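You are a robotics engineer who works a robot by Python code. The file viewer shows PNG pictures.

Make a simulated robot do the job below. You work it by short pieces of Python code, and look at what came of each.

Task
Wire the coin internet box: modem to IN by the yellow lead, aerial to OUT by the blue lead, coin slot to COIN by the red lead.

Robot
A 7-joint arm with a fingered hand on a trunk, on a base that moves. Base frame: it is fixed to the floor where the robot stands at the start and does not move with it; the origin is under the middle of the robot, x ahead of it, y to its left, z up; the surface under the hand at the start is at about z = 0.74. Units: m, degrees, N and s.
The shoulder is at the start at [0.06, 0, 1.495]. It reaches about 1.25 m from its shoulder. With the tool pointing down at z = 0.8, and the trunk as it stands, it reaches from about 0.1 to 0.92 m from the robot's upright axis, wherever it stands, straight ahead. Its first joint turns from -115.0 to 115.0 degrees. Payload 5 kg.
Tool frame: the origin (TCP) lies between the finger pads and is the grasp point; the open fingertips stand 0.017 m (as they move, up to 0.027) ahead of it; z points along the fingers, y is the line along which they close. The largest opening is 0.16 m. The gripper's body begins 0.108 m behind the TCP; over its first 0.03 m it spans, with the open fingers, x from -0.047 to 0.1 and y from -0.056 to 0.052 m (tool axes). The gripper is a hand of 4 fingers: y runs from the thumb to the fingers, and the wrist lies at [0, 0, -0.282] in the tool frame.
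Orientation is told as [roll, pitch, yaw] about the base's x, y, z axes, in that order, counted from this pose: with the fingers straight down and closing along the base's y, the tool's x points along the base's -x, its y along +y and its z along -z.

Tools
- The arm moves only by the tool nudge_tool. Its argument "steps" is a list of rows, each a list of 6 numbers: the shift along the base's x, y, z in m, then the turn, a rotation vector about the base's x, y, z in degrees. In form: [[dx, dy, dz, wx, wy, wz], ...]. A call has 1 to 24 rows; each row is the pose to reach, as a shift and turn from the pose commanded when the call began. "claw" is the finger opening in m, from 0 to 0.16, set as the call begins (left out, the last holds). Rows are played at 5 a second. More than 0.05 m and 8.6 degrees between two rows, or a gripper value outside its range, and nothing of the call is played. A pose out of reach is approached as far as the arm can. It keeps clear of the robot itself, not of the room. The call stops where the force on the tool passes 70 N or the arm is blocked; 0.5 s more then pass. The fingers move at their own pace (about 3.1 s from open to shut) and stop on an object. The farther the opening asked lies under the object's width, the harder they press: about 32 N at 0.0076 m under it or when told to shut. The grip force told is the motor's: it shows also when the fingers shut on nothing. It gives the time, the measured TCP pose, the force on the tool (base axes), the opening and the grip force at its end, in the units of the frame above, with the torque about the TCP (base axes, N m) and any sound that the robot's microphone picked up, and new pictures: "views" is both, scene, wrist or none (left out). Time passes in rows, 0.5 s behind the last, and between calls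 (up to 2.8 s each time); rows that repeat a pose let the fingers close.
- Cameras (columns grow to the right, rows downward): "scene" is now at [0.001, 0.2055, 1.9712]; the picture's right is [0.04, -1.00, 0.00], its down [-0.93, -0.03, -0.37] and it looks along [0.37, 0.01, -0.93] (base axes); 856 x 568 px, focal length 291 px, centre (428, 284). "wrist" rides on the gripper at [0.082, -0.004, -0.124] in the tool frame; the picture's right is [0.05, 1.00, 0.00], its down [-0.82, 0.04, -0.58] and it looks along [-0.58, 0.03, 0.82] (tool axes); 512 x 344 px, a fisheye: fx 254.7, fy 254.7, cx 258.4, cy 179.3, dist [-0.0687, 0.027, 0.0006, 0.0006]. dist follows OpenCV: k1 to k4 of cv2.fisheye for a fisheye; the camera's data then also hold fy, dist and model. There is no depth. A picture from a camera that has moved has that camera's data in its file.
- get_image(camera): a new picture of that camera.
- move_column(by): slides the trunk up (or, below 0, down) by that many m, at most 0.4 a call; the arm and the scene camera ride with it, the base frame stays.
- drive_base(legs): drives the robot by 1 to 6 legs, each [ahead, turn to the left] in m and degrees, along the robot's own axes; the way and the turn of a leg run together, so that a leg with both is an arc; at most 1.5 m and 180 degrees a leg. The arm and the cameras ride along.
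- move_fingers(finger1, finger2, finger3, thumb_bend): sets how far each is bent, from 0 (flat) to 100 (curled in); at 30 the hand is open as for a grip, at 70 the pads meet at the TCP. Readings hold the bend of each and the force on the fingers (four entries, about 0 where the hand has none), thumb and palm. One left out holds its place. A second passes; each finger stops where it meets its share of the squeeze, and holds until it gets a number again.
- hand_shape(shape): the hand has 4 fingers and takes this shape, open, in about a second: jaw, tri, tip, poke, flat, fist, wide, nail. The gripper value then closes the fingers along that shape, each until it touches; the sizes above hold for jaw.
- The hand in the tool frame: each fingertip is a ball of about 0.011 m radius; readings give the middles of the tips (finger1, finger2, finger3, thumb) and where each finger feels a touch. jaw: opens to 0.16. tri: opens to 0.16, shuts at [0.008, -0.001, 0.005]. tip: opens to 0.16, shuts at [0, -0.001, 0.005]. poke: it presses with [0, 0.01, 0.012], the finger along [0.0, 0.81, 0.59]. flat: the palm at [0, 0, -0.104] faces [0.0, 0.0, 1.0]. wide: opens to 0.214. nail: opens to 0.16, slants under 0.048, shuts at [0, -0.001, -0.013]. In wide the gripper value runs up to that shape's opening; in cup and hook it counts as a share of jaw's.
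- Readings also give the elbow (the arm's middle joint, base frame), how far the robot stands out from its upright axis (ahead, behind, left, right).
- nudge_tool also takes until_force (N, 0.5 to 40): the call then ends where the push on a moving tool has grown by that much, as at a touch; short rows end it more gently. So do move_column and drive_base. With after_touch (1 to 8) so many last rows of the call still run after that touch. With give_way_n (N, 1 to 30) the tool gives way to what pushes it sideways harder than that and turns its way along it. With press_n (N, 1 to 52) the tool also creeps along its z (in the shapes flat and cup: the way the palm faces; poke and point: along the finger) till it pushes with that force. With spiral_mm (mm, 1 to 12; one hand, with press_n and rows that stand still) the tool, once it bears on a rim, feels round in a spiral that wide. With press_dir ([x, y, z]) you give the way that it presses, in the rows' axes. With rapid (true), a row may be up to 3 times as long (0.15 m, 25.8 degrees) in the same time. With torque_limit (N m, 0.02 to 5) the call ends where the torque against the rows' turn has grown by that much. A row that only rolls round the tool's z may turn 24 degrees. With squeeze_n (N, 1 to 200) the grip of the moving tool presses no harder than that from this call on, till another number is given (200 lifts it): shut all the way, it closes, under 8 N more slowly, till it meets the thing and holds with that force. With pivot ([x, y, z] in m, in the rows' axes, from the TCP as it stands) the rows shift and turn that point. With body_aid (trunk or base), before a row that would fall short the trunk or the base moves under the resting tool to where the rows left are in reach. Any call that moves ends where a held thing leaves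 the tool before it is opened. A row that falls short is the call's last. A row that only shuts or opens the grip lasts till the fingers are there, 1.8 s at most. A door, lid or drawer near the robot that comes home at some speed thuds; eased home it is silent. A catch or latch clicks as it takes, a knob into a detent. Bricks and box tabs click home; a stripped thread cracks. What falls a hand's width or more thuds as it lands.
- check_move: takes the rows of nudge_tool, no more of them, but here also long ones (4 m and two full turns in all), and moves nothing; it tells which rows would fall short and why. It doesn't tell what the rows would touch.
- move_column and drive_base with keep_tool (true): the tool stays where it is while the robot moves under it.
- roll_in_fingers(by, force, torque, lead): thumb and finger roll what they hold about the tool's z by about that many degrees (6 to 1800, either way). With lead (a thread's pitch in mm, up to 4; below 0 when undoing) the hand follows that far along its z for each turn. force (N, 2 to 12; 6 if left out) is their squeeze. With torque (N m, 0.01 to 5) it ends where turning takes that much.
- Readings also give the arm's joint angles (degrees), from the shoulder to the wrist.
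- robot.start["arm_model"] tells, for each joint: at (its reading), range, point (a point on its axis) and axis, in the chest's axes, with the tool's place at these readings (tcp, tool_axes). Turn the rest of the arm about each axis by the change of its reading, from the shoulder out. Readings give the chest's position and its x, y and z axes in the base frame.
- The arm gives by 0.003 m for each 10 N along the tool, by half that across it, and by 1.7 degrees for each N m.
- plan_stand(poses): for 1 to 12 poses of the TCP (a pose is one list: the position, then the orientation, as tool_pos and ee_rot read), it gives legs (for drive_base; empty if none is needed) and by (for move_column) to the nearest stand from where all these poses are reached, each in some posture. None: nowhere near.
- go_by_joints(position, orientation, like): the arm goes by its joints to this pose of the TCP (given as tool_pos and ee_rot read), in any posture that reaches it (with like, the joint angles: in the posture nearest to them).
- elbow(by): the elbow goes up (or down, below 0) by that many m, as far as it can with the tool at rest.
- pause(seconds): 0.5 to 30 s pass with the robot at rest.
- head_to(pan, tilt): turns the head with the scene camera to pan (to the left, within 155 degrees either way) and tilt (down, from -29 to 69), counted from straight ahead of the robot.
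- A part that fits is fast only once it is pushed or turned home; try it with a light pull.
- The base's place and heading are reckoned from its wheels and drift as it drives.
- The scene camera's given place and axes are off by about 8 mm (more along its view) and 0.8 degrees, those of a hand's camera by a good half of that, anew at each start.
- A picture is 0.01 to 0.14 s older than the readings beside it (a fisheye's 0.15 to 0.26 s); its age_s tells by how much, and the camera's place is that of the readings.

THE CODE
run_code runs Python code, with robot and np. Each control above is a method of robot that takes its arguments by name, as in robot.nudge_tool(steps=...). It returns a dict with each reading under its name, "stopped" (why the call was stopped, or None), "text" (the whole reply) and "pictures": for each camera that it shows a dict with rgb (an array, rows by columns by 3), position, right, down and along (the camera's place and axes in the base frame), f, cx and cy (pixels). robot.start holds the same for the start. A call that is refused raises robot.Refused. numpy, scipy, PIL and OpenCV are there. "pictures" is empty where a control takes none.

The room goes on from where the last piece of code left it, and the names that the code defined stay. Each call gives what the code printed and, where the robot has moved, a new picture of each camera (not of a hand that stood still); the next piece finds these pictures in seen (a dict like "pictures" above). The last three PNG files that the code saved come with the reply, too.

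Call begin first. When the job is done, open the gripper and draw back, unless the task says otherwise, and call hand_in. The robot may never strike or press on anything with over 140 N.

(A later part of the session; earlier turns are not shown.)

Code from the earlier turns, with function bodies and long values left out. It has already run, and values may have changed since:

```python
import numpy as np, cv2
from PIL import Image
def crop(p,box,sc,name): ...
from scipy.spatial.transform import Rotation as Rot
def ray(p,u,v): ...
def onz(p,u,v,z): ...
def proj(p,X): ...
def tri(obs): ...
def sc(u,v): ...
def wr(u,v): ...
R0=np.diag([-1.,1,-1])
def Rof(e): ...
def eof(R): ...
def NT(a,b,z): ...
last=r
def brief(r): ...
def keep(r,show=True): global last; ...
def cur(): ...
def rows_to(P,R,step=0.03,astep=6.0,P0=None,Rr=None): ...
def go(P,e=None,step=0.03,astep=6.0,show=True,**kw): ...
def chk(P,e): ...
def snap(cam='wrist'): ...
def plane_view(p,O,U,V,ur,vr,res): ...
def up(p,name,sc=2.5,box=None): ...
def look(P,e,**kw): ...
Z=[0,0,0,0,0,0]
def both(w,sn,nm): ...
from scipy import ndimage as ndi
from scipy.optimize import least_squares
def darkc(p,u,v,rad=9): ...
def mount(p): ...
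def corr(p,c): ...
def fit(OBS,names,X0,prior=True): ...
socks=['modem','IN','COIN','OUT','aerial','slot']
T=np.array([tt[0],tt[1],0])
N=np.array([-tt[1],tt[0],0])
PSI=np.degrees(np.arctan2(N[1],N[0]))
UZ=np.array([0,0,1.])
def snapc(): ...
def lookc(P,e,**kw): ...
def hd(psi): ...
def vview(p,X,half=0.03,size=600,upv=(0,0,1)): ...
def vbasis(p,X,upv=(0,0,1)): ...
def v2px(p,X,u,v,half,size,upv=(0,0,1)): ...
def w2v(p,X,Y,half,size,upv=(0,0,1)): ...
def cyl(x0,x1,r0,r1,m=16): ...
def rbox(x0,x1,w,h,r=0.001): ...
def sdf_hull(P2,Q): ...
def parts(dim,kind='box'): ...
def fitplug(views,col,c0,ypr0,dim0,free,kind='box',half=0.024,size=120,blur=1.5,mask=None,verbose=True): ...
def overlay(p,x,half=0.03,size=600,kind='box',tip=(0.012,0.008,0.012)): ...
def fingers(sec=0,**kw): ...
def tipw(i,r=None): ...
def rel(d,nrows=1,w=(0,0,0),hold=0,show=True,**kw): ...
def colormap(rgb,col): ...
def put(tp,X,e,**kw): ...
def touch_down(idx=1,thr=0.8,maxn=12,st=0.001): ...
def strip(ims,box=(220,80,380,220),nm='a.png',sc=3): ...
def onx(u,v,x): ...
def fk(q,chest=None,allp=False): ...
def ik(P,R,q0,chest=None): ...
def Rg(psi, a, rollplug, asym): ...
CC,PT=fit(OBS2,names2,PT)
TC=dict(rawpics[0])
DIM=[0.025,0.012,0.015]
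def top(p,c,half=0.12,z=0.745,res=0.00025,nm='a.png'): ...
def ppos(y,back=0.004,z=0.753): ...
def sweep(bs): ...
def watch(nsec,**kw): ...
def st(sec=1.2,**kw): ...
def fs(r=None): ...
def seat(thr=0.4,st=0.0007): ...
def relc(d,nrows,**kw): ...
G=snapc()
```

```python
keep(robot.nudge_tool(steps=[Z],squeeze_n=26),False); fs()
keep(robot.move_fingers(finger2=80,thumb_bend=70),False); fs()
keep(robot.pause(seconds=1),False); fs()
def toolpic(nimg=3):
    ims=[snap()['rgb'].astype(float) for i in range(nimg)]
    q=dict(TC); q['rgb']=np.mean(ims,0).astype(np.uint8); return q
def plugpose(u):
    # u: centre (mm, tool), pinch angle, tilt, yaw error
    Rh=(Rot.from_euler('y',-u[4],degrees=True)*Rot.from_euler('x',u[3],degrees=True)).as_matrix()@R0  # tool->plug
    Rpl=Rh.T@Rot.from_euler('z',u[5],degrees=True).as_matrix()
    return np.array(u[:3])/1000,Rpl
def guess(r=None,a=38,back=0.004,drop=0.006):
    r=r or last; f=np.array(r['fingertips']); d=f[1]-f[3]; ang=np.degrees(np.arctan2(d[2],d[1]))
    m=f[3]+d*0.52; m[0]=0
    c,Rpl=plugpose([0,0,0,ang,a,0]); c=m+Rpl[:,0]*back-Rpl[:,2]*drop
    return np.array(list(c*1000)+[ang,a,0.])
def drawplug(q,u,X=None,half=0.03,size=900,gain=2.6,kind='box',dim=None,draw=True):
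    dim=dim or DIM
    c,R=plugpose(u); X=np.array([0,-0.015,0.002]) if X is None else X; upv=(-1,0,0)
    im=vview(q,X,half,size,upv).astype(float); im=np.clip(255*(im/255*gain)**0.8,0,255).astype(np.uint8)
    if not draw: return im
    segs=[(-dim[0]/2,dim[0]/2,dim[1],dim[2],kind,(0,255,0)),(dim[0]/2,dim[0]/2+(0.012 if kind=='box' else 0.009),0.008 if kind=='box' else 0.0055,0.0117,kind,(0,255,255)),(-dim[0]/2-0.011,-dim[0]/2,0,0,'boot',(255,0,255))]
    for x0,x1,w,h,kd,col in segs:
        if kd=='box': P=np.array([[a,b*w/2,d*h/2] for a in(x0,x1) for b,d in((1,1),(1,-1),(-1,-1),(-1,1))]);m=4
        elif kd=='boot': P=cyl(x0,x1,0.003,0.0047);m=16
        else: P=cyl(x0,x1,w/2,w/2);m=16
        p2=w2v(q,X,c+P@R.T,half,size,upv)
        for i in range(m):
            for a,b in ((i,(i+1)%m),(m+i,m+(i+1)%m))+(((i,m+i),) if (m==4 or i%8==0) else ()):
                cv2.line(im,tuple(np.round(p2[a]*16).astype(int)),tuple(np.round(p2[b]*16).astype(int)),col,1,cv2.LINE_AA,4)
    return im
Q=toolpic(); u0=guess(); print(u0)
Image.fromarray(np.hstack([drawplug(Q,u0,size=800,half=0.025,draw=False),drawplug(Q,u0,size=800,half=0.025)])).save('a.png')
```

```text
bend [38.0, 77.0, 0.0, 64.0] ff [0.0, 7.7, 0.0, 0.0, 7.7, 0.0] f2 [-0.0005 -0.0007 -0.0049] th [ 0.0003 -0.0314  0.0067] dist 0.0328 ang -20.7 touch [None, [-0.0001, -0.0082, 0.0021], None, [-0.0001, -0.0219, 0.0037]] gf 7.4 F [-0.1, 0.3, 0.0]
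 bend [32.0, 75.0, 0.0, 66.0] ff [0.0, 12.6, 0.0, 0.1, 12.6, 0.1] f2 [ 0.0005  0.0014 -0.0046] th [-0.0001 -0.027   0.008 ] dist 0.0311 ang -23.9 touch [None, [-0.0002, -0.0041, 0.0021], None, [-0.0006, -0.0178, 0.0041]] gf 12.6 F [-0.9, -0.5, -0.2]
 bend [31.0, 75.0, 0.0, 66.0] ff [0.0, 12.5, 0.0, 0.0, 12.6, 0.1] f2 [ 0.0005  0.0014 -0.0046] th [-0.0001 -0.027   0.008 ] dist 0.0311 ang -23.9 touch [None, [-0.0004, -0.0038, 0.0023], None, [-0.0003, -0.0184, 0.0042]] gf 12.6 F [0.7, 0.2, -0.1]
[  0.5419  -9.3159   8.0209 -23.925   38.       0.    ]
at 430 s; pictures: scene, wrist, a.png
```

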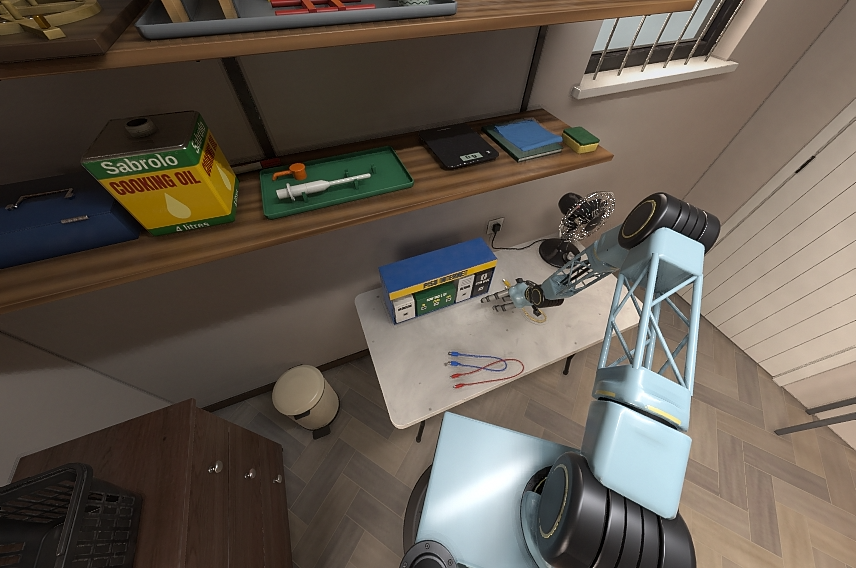

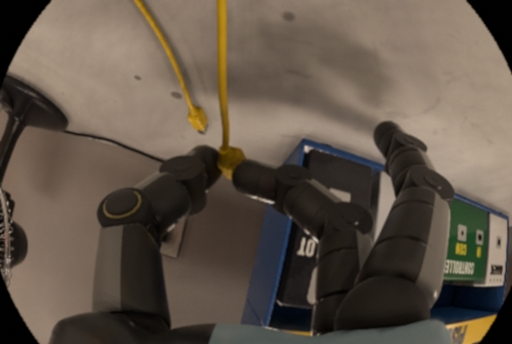

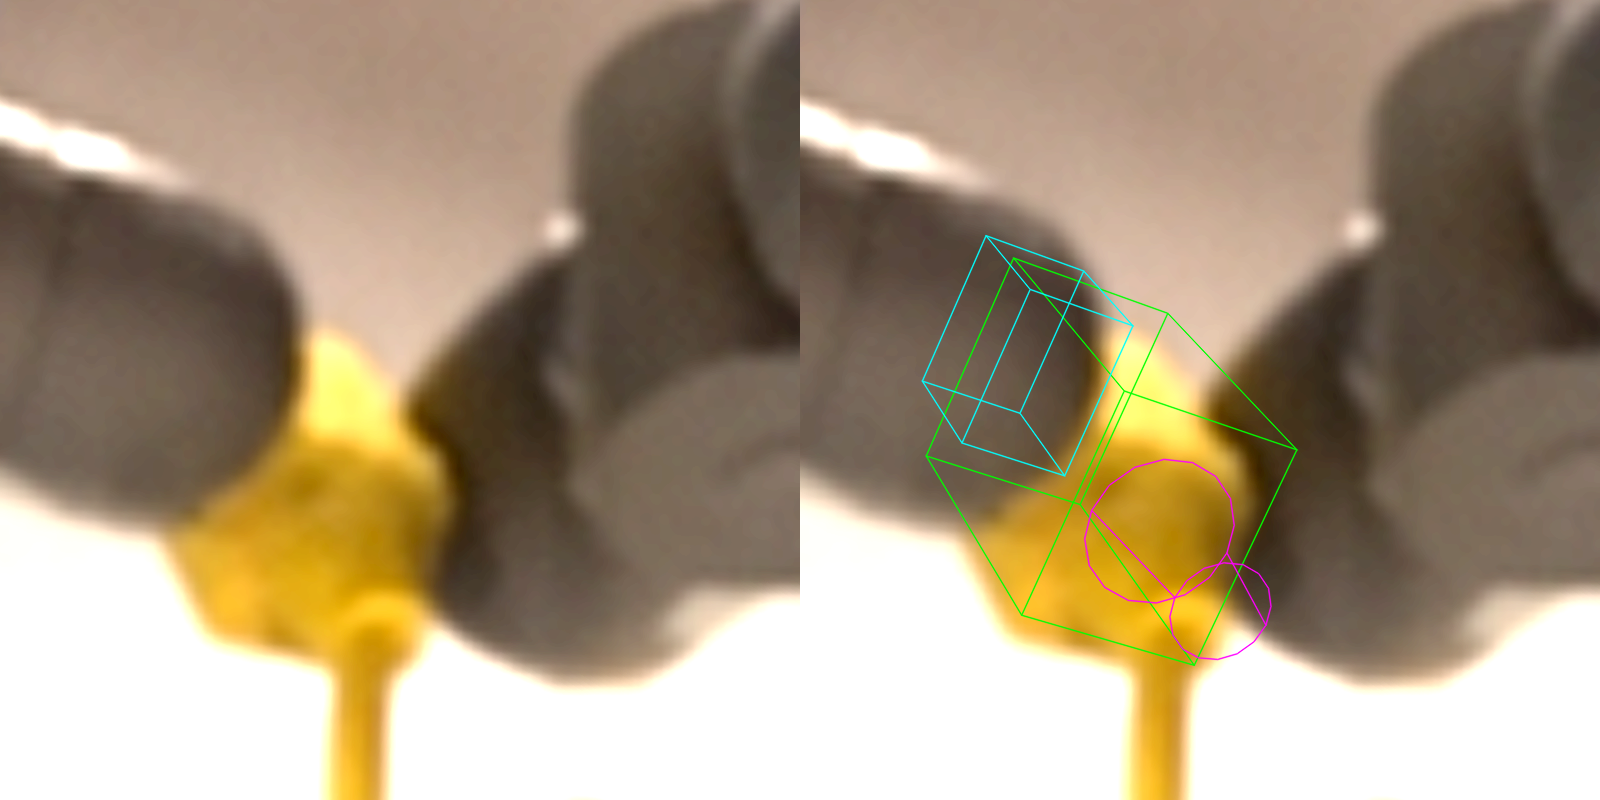

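```python
def fitheld(q,u0,col,kind='box',dim=None,half=0.025,size=125,sig=(3,3,3,3,6,4),dark=None,blur=1.4):
    dim=dim or DIM
    X=np.array([0,-0.015,0.002]); upv=(-1,0,0)
    im=vview(q,X,half,size,upv); m=colormap(im,col); g=im.astype(float).mean(2)
    yy,xx=np.mgrid[:size,:size]; Qp=np.stack([xx.ravel(),yy.ravel()],1).astype(float)
    gm=(g<(dark or 42))&(m<0.5); gm=ndi.binary_opening(gm,iterations=2); occ=ndi.binary_dilation(gm,iterations=2)
    w=np.where(occ,0.0,1.0).ravel(); m=m.ravel()
    L=dim[0]
    ps=[rbox(-L/2,L/2,dim[1],dim[2],0.0015) if kind=='box' else cyl(-L/2,L/2,dim[1]/2,dim[1]/2),cyl(-L/2,-L/2-0.011,0.0047,0.003)]
    def sdall(u,Qs):
        c,R=plugpose(u); return np.min([sdf_hull(w2v(q,X,c+pp@R.T,half,size,upv),Qs) for pp in ps],0)
    u=u0.copy()
    for it in range(3):
        c,R=plugpose(u); e=w2v(q,X,c+R@np.array([-L/2-0.011,0,0]),half,size,upv)[0]
        sd=sdall(u,Qp); sel=(np.abs(sd)<9)&(w>0)
        # leave out the cord: colour outside the model near the boot's end
        sel&=~((np.linalg.norm(Qp-e,axis=1)<22)&(sd>0.5)&(m>0.3)&(it>0))
        f=lambda z: np.concatenate([(1/(1+np.exp(np.clip(sdall(z,Qp[sel])/blur*1.7,-30,30)))-m[sel])*1.2,(z-u0)/np.array(sig)])
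        s=least_squares(f,u,loss='soft_l1',f_scale=0.5); u=s.x
    print('held',u,'sd',np.sqrt(np.diag(np.linalg.inv(s.jac.T@s.jac))),'rms',np.sqrt(np.mean(s.fun[:-6]**2)))
    return u,occ
u1,occ=fitheld(Q,u0,'yellow')
a=drawplug(Q,u1,size=800,half=0.025); b=cv2.resize((occ*255).astype(np.uint8),(800,800))
Image.fromarray(np.hstack([a,np.dstack([b,cv2.resize((colormap(vview(Q,[0,-0.015,0.002],0.025,125,(-1,0,0)),'yellow')*255).astype(np.uint8),(800,800)),b*0])])).save('a.png')
```

```text
held [ 15.0936  -8.7734 -10.4977 -24.084   50.1655 -17.8094] sd [1.1251 0.1989 1.7676 1.8114 0.8163 2.1266] rms 0.2705689413354164
at 430 s; pictures: a.png
```

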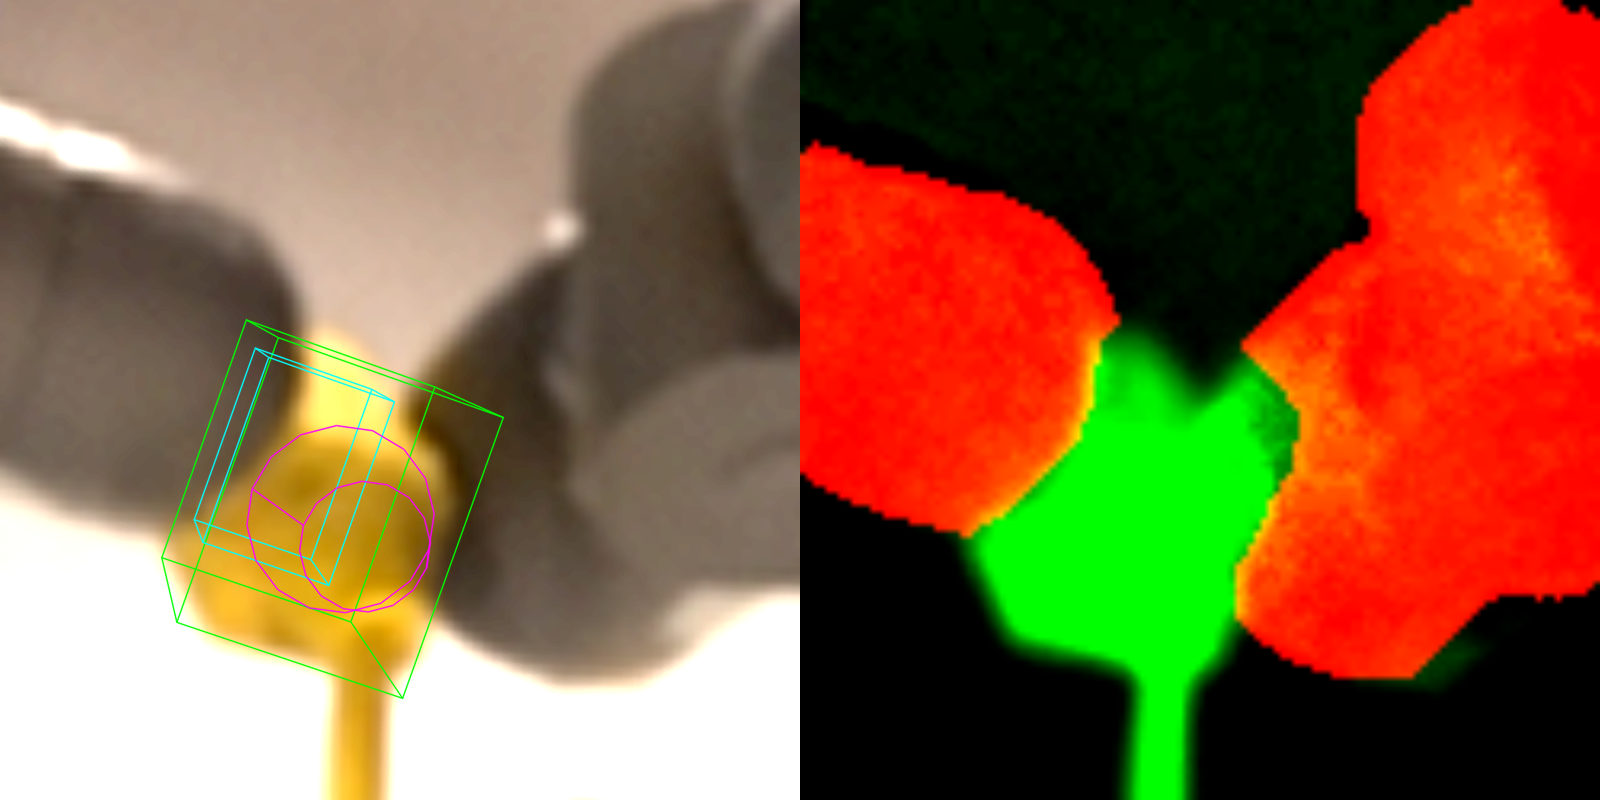

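```python
XV=np.array([0,-0.015,0.002])
def fitpts(q,u0,pts,lines=(),dim=(0.025,0.0112,0.0142),half=0.025,size=800,sig=(3,3,3,3,5,4),spx=9):
    L,w,h=dim
    def P3(k):
        if k=='boot': return np.array([-L/2-0.011,0,0])
        if k=='boot0': return np.array([-L/2,0,0])
        if not isinstance(k,str): return np.array(k)
        return np.array([{'f':L/2,'r':-L/2}[k[0]],{'L':w/2,'R':-w/2}[k[2]],{'T':h/2,'B':-h/2}[k[1]]])
    def f(z):
        c,R=plugpose(z); pr=lambda k:w2v(q,XV,c+R@P3(k),half,size,(-1,0,0))[0]
        o=[(pr(k)-np.array(v))/spx for k,v in pts]
        for k1,k2,v in lines:
            a,b=pr(k1),pr(k2); d=(b-a)/np.linalg.norm(b-a); e=np.array(v)-a; o.append([(d[0]*e[1]-d[1]*e[0])/(spx*0.6)])
        return np.concatenate(o+[(z-u0)/np.array(sig)])
    s=least_squares(f,u0); cov=np.linalg.inv(s.jac.T@s.jac)
    print('held',s.x,'sd',np.sqrt(np.diag(cov)),'res',s.fun.round(1)); return s.x
def tipof(u,L=0.0245):
    c,R=plugpose(u); return c+R[:,0]*L
u1=fitpts(Q,u0,[('fTR',(335,325)),('rTL',(298,428)),('rTR',(456,478)),('rBL',(208,642)),('boot',(378,638))],
  [('rBL','fBL',(166,540)),('rBL','rBR',(325,668)),('rTR','fTR',(400,412)),('rTR','rBR',(428,610))])
print(tipof(u0),tipof(u1))
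Image.fromarray(np.hstack([drawplug(Q,u1,size=800,half=0.025,gain=1.8,draw=False),drawplug(Q,u1,size=800,half=0.025,dim=(0.025,0.0112,0.0142))])).save('a.png')
```

```text
held [  1.4211  -8.5997   9.8778 -20.0098  37.2177   1.2601] sd [1.0681 0.2851 1.7228 1.8834 1.1785 1.4015] res [ 1.5  1.2  0.   0.4  1.  -0.   0.6  0.2  1.8  0.5  1.1 -0.3 -1.5 -3.3  0.3  0.2  0.6  1.3 -0.2  0.3]
[-0.0188 -0.0032  0.0218] [-0.0181 -0.003   0.0236]
at 430 s; pictures: a.png
```

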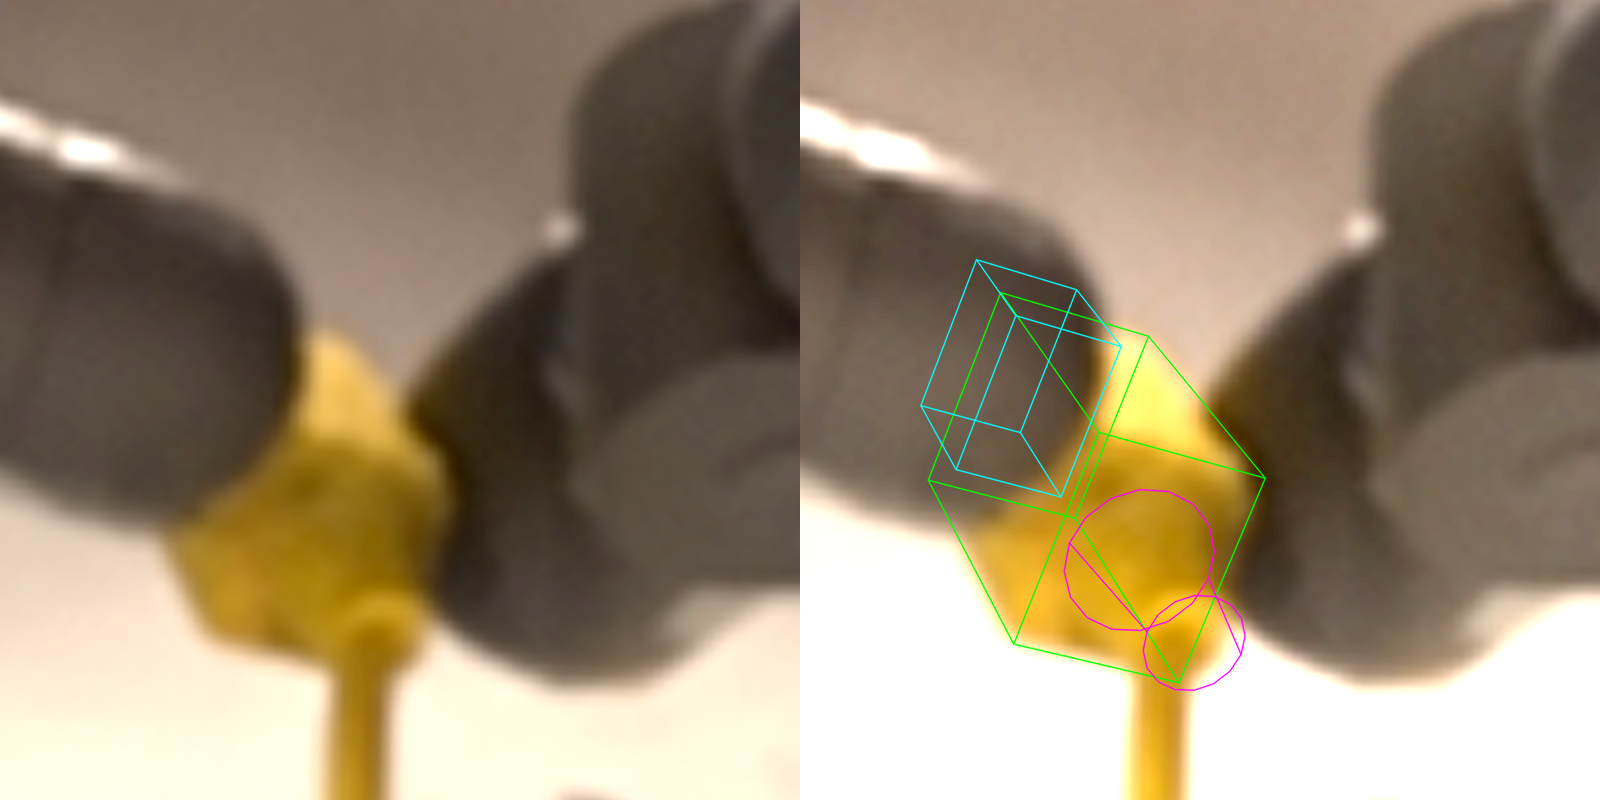

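```python
for b in (25,45,58,64,68,72,76,82,90,100,100):
    keep(robot.move_fingers(finger3=b),False); print(b,last['bend'],last['finger forces'],last['fingertips'][2])
    if last['finger forces'][2]>0.4: break
keep(robot.pause(seconds=1),False); fs()
Q2=toolpic()
Image.fromarray(np.hstack([drawplug(Q2,u1,size=800,half=0.025,gain=1.8,draw=False),drawplug(Q2,u1,size=800,half=0.025,dim=(0.025,0.0112,0.0142))])).save('a.png')
def Rins(u,psi=None,roll=90,pitch=0):
    c,Rpl=plugpose(u); psi=PSI if psi is None else psi
    W=Rot.from_euler('ZYX',[psi,pitch,roll],degrees=True).as_matrix()
    return W@Rpl.T
print(eof(Rins(u1)),Rins(u1)[:,2])
chk(NT(0.56,0.25,0.87)-Rins(u1)@tipof(u1),Rins(u1))
```

```text
25 [26.0, 75.0, 24.0, 66.0] [0.1, 12.6, 0.0, 0.0, 12.6, 0.1] [-0.0301, 0.0977, 0.0028]
45 [20.0, 75.0, 33.0, 66.0] [0.0, 12.7, 0.0, 0.0, 12.6, 0.0] [-0.0307, 0.0839, 0.0072]
58 [20.0, 75.0, 49.0, 66.0] [0.1, 12.6, 0.0, 0.1, 12.7, 0.0] [-0.0298, 0.0499, 0.0111]
64 [20.0, 75.0, 63.0, 66.0] [0.1, 12.7, 0.1, 0.0, 12.7, 0.0] [-0.03, 0.0244, 0.0065]
68 [20.0, 75.0, 68.0, 66.0] [0.0, 12.6, 0.0, 0.0, 12.6, 0.0] [-0.0298, 0.0139, 0.0053]
72 [20.0, 75.0, 72.0, 66.0] [0.0, 12.5, 0.0, 0.0, 12.5, 0.0] [-0.0296, 0.0061, 0.003]
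76 [20.0, 75.0, 76.0, 66.0] [0.0, 12.5, 0.1, 0.0, 12.6, 0.1] [-0.0299, -0.0028, -0.0027]
82 [20.0, 75.0, 82.0, 66.0] [0.1, 12.7, 0.0, 0.0, 12.6, 0.0] [-0.0306, -0.0108, -0.0135]
90 [20.0, 75.0, 88.0, 66.0] [0.0, 12.6, 0.1, 0.0, 12.6, 0.1] [-0.03, -0.0204, -0.0258]
100 [20.0, 75.0, 95.0, 66.0] [0.0, 12.6, 0.0, 0.1, 12.5, 0.1] [-0.0303, -0.0272, -0.0395]
100 [20.0, 75.0, 99.0, 66.0] [0.0, 12.6, 0.0, 0.0, 12.6, 0.0] [-0.0303, -0.0247, -0.0503]
 bend [20.0, 75.0, 99.0, 66.0] ff [0.0, 12.5, 0.0, 0.0, 12.6, 0.0] f2 [ 0.0005  0.0014 -0.0046] th [-0.0001 -0.027   0.008 ] dist 0.0311 ang -23.9 touch [None, [0.0001, -0.0039, 0.0024], None, [-0.0004, -0.0177, 0.0037]] gf 13.0 F [-0.2, 0.0, -0.1]
[69.228   1.0034  0.4236] [-0.0131  0.9349 -0.3546]
every row is in reach
fingertips at the last pose, as now bent (base frame): [[0.55, 0.158, 0.978], [0.579, 0.119, 0.885], [0.609, 0.065, 0.876], [0.579, 0.12, 0.853]]
at 441 s; pictures: scene, wrist, a.png
```

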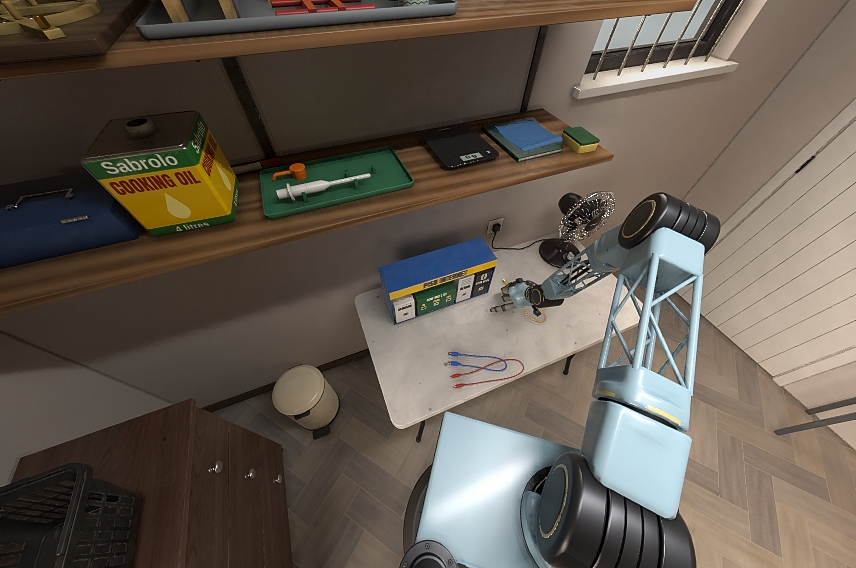

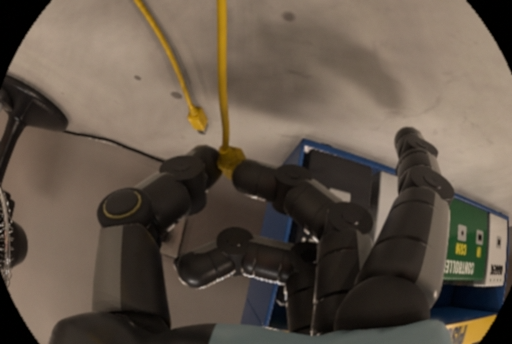

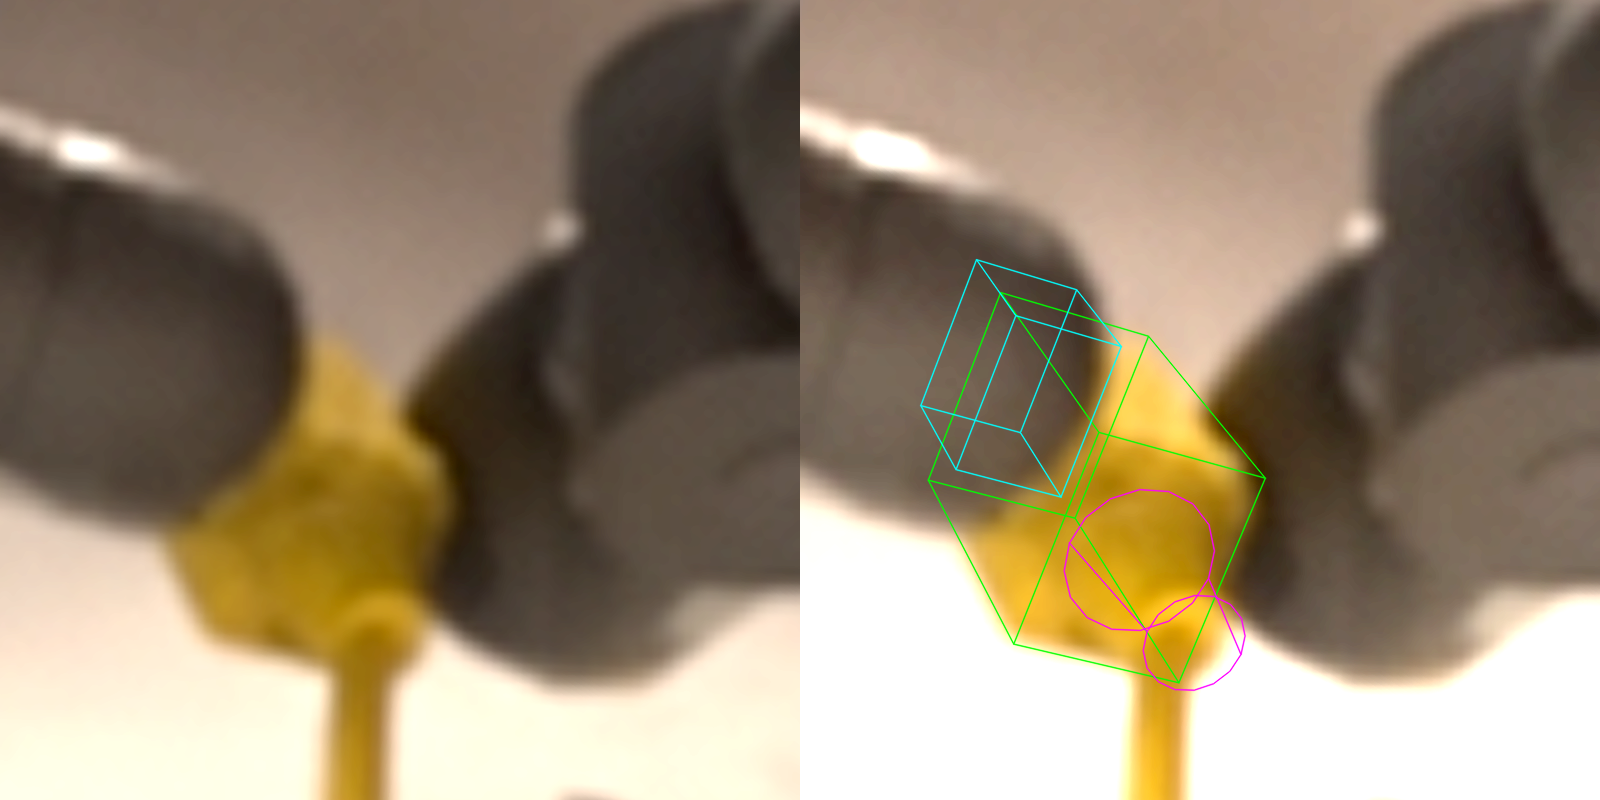

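```python
uh=u1
def tipgo(X,R,**kw):
    for i in range(4):
        r=put(tipof(uh),X,R,**kw)
        if not(r['stopped'] and 'held thing' in r['stopped'] and min(r['finger forces'][1],r['finger forces'][4])>2): break
    return r
tipgo(NT(0.59,0.30,0.86),Rins(uh,roll=45),step=0.012,astep=3.5); fs(); print(last['joint angles'],last['elbow'])
tipgo(NT(0.60,0.16,0.86),Rins(uh),step=0.012,astep=3.5); fs(); print(last['joint angles'],last['elbow'])
```

```text
t 443.7 pos [0.6268, 0.1076, 0.873] rot [30.9, -24.5, 8.4] F [1.4, 0.4, 0.5] M [-0.03, -0.03, 0.02] w 0.1188 gf 12.6 stop None snd None
 bend [20.0, 75.0, 99.0, 66.0] ff [0.1, 12.6, 0.1, 0.0, 12.8, 0.1] f2 [ 0.0005  0.0014 -0.0046] th [-0.0001 -0.027   0.008 ] dist 0.0311 ang -23.9 touch [None, [-0.0007, -0.0041, 0.0021], None, [-0.0005, -0.0182, 0.0036]] gf 12.6 F [1.4, 0.4, 0.5]
[38.7, 78.2, 44.9, 100.3, -36.6, 8.4, -96.2] [0.3243, -0.2868, 1.4243]
t 447.3 pos [0.5556, 0.2177, 0.8717] rot [69.3, 0.9, 0.4] F [0.7, 0.2, -0.2] M [-0.03, 0.0, 0.02] w 0.1188 gf 12.2 stop None snd None
 bend [20.0, 75.0, 99.0, 66.0] ff [0.0, 12.4, 0.0, 0.1, 12.7, 0.0] f2 [ 0.0005  0.0014 -0.0046] th [-0.0001 -0.027   0.008 ] dist 0.0311 ang -23.9 touch [None, [-0.0011, -0.0035, 0.0018], None, [-0.0004, -0.018, 0.0043]] gf 12.2 F [0.7, 0.2, -0.2]
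[46.4, 103.4, 59.3, 89.3, -10.2, 37.2, -111.8] [0.2742, -0.3228, 1.2115]
at 447 s; pictures: scene, wrist
```

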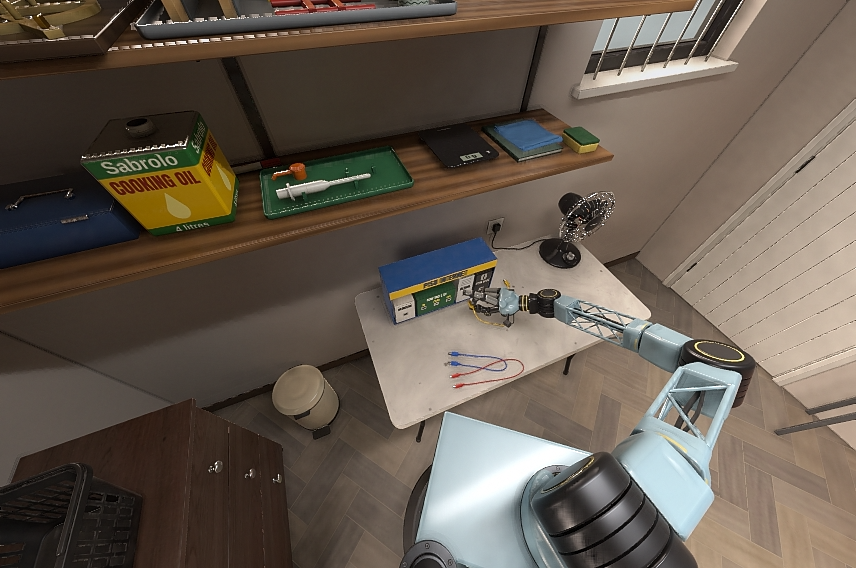

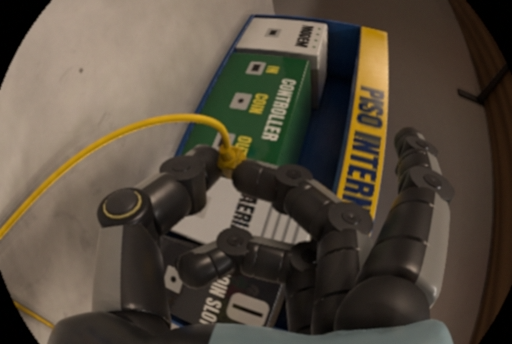

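```python
SK={k:NT(0.6686,PT[k]@T,0.7998) for k in socks}
tipgo(NT(0.60,-0.085,0.83),Rins(uh),step=0.012,astep=3.5); fs(); print(last['joint angles'],last['elbow'])
tipgo(SK['modem']-N*0.025,Rins(uh),step=0.005,until_force=4); fs(); print(last['joint angles'],last['elbow'])
keep(robot.pause(seconds=0.6))
Q=toolpic(); G=snapc(); Sg=snap('scene')
a=drawplug(Q,uh,size=800,half=0.025,dim=(0.025,0.0112,0.0142))
Image.fromarray(np.hstack([drawplug(Q,uh,size=800,half=0.025,gain=1.8,draw=False),a])).save('a.png')
crop(Sg,(370,250,570,400),6,'b.png')
```

```text
t 453.0 pos [0.4049, 0.4143, 0.8408] rot [69.3, 0.8, 0.4] F [0.3, 0.1, -0.1] M [0.03, 0.02, 0.03] w 0.1187 gf 12.3 stop None snd None
 bend [20.0, 75.0, 99.0, 66.0] ff [0.0, 12.3, 0.0, 0.1, 12.5, 0.0] f2 [ 0.0005  0.0014 -0.0046] th [-0.0001 -0.027   0.008 ] dist 0.0311 ang -23.9 touch [None, [-0.0008, -0.0041, 0.0021], None, [-0.0002, -0.0186, 0.0041]] gf 12.3 F [0.3, 0.1, -0.1]
[34.2, 106.7, 53.1, 104.8, 21.9, 10.4, -143.0] [0.3277, -0.235, 1.1796]
t 455.6 pos [0.438, 0.4419, 0.811] rot [69.3, 0.8, 0.5] F [0.0, -0.2, -0.4] M [-0.01, 0.02, 0.0] w 0.1187 gf 12.7 stop None snd None
 bend [20.0, 75.0, 99.0, 66.0] ff [0.1, 12.4, 0.0, 0.0, 12.6, 0.0] f2 [ 0.0005  0.0014 -0.0046] th [-0.0001 -0.027   0.008 ] dist 0.0311 ang -23.9 touch [None, [-0.0001, -0.0036, 0.0022], None, [0.0001, -0.0181, 0.0046]] gf 12.7 F [0.0, -0.2, -0.4]
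[28.4, 108.3, 53.4, 96.2, 24.9, 14.1, -144.3] [0.3467, -0.1939, 1.1714]
t 456.2 pos [0.4379, 0.4417, 0.8112] rot [69.3, 0.8, 0.4] F [-0.8, -0.2, 0.2] M [0.0, 0.0, 0.02] w 0.1187 gf 12.4 stop None snd None
at 456 s; pictures: scene, wrist, a.png, b.png
```

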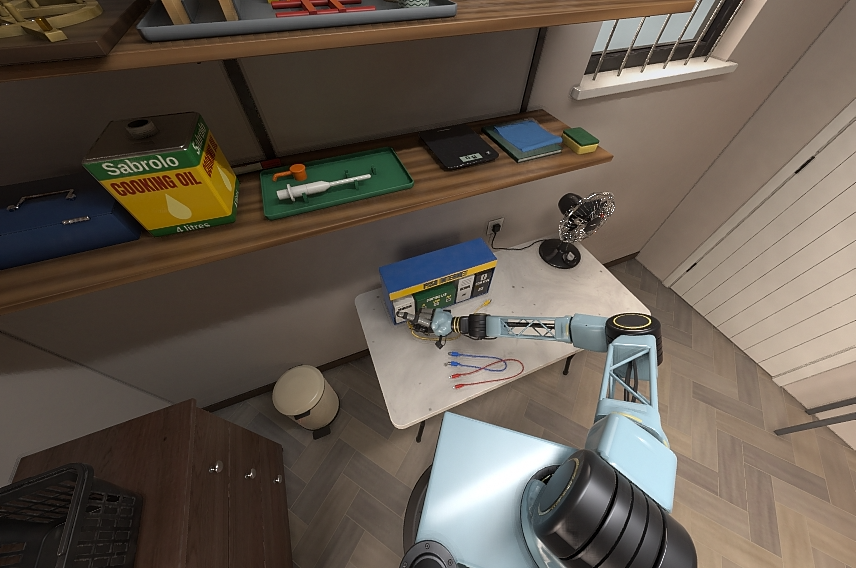

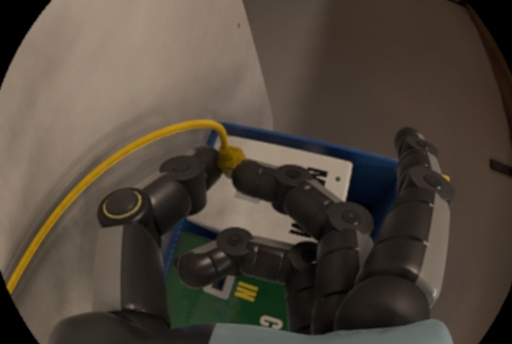

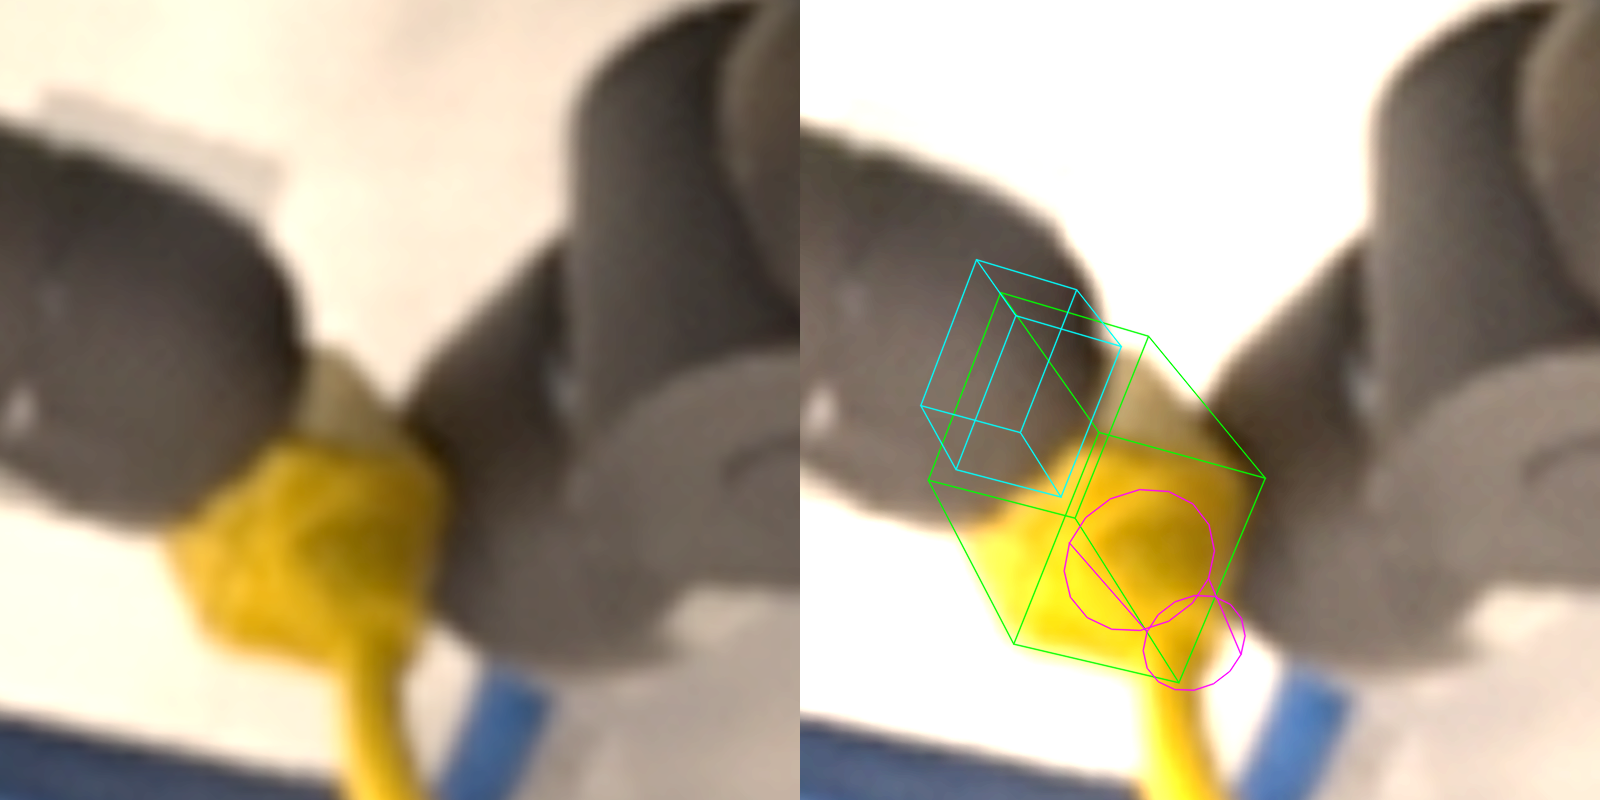

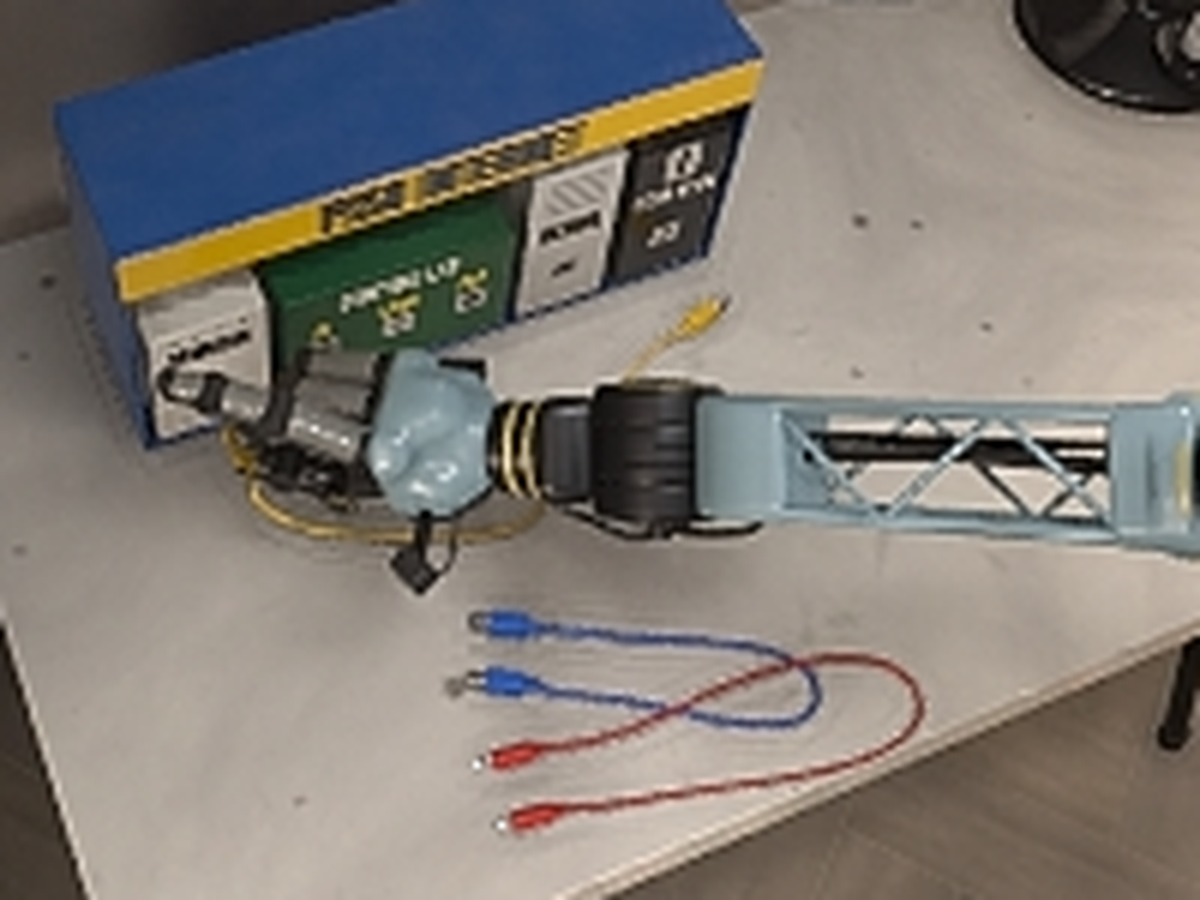

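```python
def faceview(G,k,half=0.05,res=0.000125,gain=1.5,marks=True):
    v=plane_view(G,SK[k]-np.array([0,0,0.0006]),T,UZ,(-half,half),(-half,half),res); v=np.clip(v*gain,0,255).astype(np.uint8)
    c=half/res
    for kk in socks:
        o=(SK[kk]-SK[k])@T/res
        for w,h in ((0.024,0.022),(0.013,0.0093)):
            cv2.rectangle(v,(int(c+o-w/2/res),int(c-h/2/res)),(int(c+o+w/2/res),int(c+h/2/res)),(255,0,0),1)
    return v
Image.fromarray(np.hstack([faceview(G,'modem'),faceview(G,'IN')])).save('a.png')
```

```text
at 456 s; pictures: a.png
```

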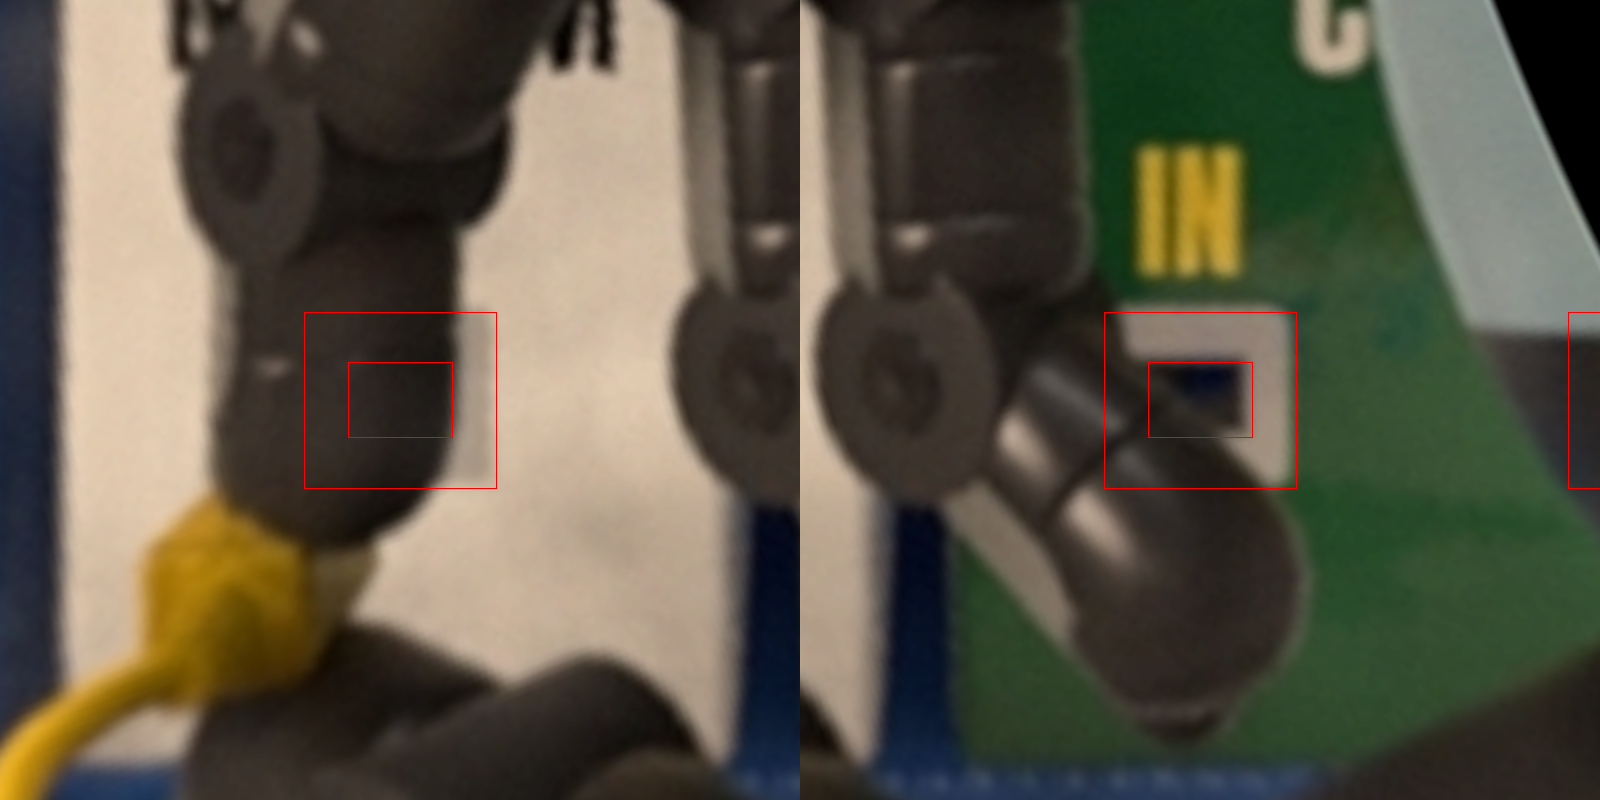

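```python
def tipst(k):
    P,R=cur(); X=P+R@tipof(uh)-SK[k]; F=np.array(last.get('mean force') or last['contact_force']); M=np.array(last['moment'])
    print(' tip rel socket N,T,z mm',round(X@N*1000,1),round(X@T*1000,1),round(X[2]*1000,1),' F N,T,z',round(F@N,1),round(F@T,1),round(F[2],1),' M',round(M@N,2),round(M@T,2),round(M[2],2),'ff',last['finger forces'],'snd',[l for l in last['text'].split('\n') if 'sound' in l or 'click' in l or 'heard' in l])
aim=SK['modem']-T*0.0005-UZ*0.0003
tipgo(aim-N*0.008,Rins(uh),step=0.003,until_force=3); keep(robot.pause(seconds=0.5),False); tipst('modem')
P,R=cur(); d=aim-N*0.006-(P+R@tipof(uh)); rel(d,2,hold=1); tipst('modem')
r=rel(N*0.014,20,until_force=2.5); tipst('modem')
keep(robot.pause(seconds=0.6),False); tipst('modem'); fs()
Q=toolpic(); Image.fromarray(np.hstack([drawplug(Q,uh,size=800,half=0.025,gain=1.5,draw=False),drawplug(Q,uh,size=800,half=0.025,gain=1.5,dim=(0.025,0.0112,0.0142))])).save('a.png')
```

```text
t 457.8 pos [0.4508, 0.4536, 0.8101] rot [69.2, 1.3, 0.5] F [0.0, 0.5, -1.7] M [0.0, 0.02, 0.0] w 0.1187 gf 12.0 stop None snd None
 tip rel socket N,T,z mm -8.0 -0.5 -1.1  F N,T,z 0.3 0.3 0.2  M 0.03 -0.0 0.02 ff [0.1, 12.3, 0.0, 0.0, 12.6, 0.0] snd []
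t 458.9 pos [0.4522, 0.4558, 0.8117] rot [69.2, 1.3, 0.4] F [-0.1, -0.4, 0.6] M [0.02, 0.0, -0.01] w 0.1187 gf 12.3 stop None snd None
 tip rel socket N,T,z mm -5.3 -1.5 0.3  F N,T,z -0.3 0.3 0.6  M 0.02 0.01 -0.01 ff [0.0, 12.3, 0.1, 0.0, 12.6, 0.0] snd []
t 462.0 pos [0.457, 0.4598, 0.8121] rot [69.2, 1.3, 0.4] F [-0.1, -0.8, 1.1] M [0.02, 0.0, 0.02] w 0.1187 gf 13.3 stop stopped in row 13: the force on the tool changed by as much as was asked; the commanded pose now lies on the row's line, as far along as the tool got snd None
 tip rel socket N,T,z mm 1.0 -1.8 0.7  F N,T,z -0.6 0.6 1.1  M 0.02 0.01 0.02 ff [0.0, 13.1, 0.0, 0.1, 12.7, 0.0] snd []
 tip rel socket N,T,z mm 1.0 -1.8 0.7  F N,T,z -0.2 -0.1 0.7  M 0.01 -0.01 0.01 ff [0.0, 13.0, 0.0, 0.0, 12.7, 0.1] snd []
 bend [20.0, 75.0, 99.0, 66.0] ff [0.0, 13.0, 0.0, 0.0, 12.7, 0.1] f2 [ 0.0003  0.0014 -0.0048] th [-0.0001 -0.027   0.008 ] dist 0.0312 ang -24.3 touch [None, [-0.0006, -0.004, 0.0017], None, [-0.0002, -0.0179, 0.0036]] gf 12.9 F [-0.5, -1.7, 0.3]
at 463 s; pictures: scene, wrist, a.png
```

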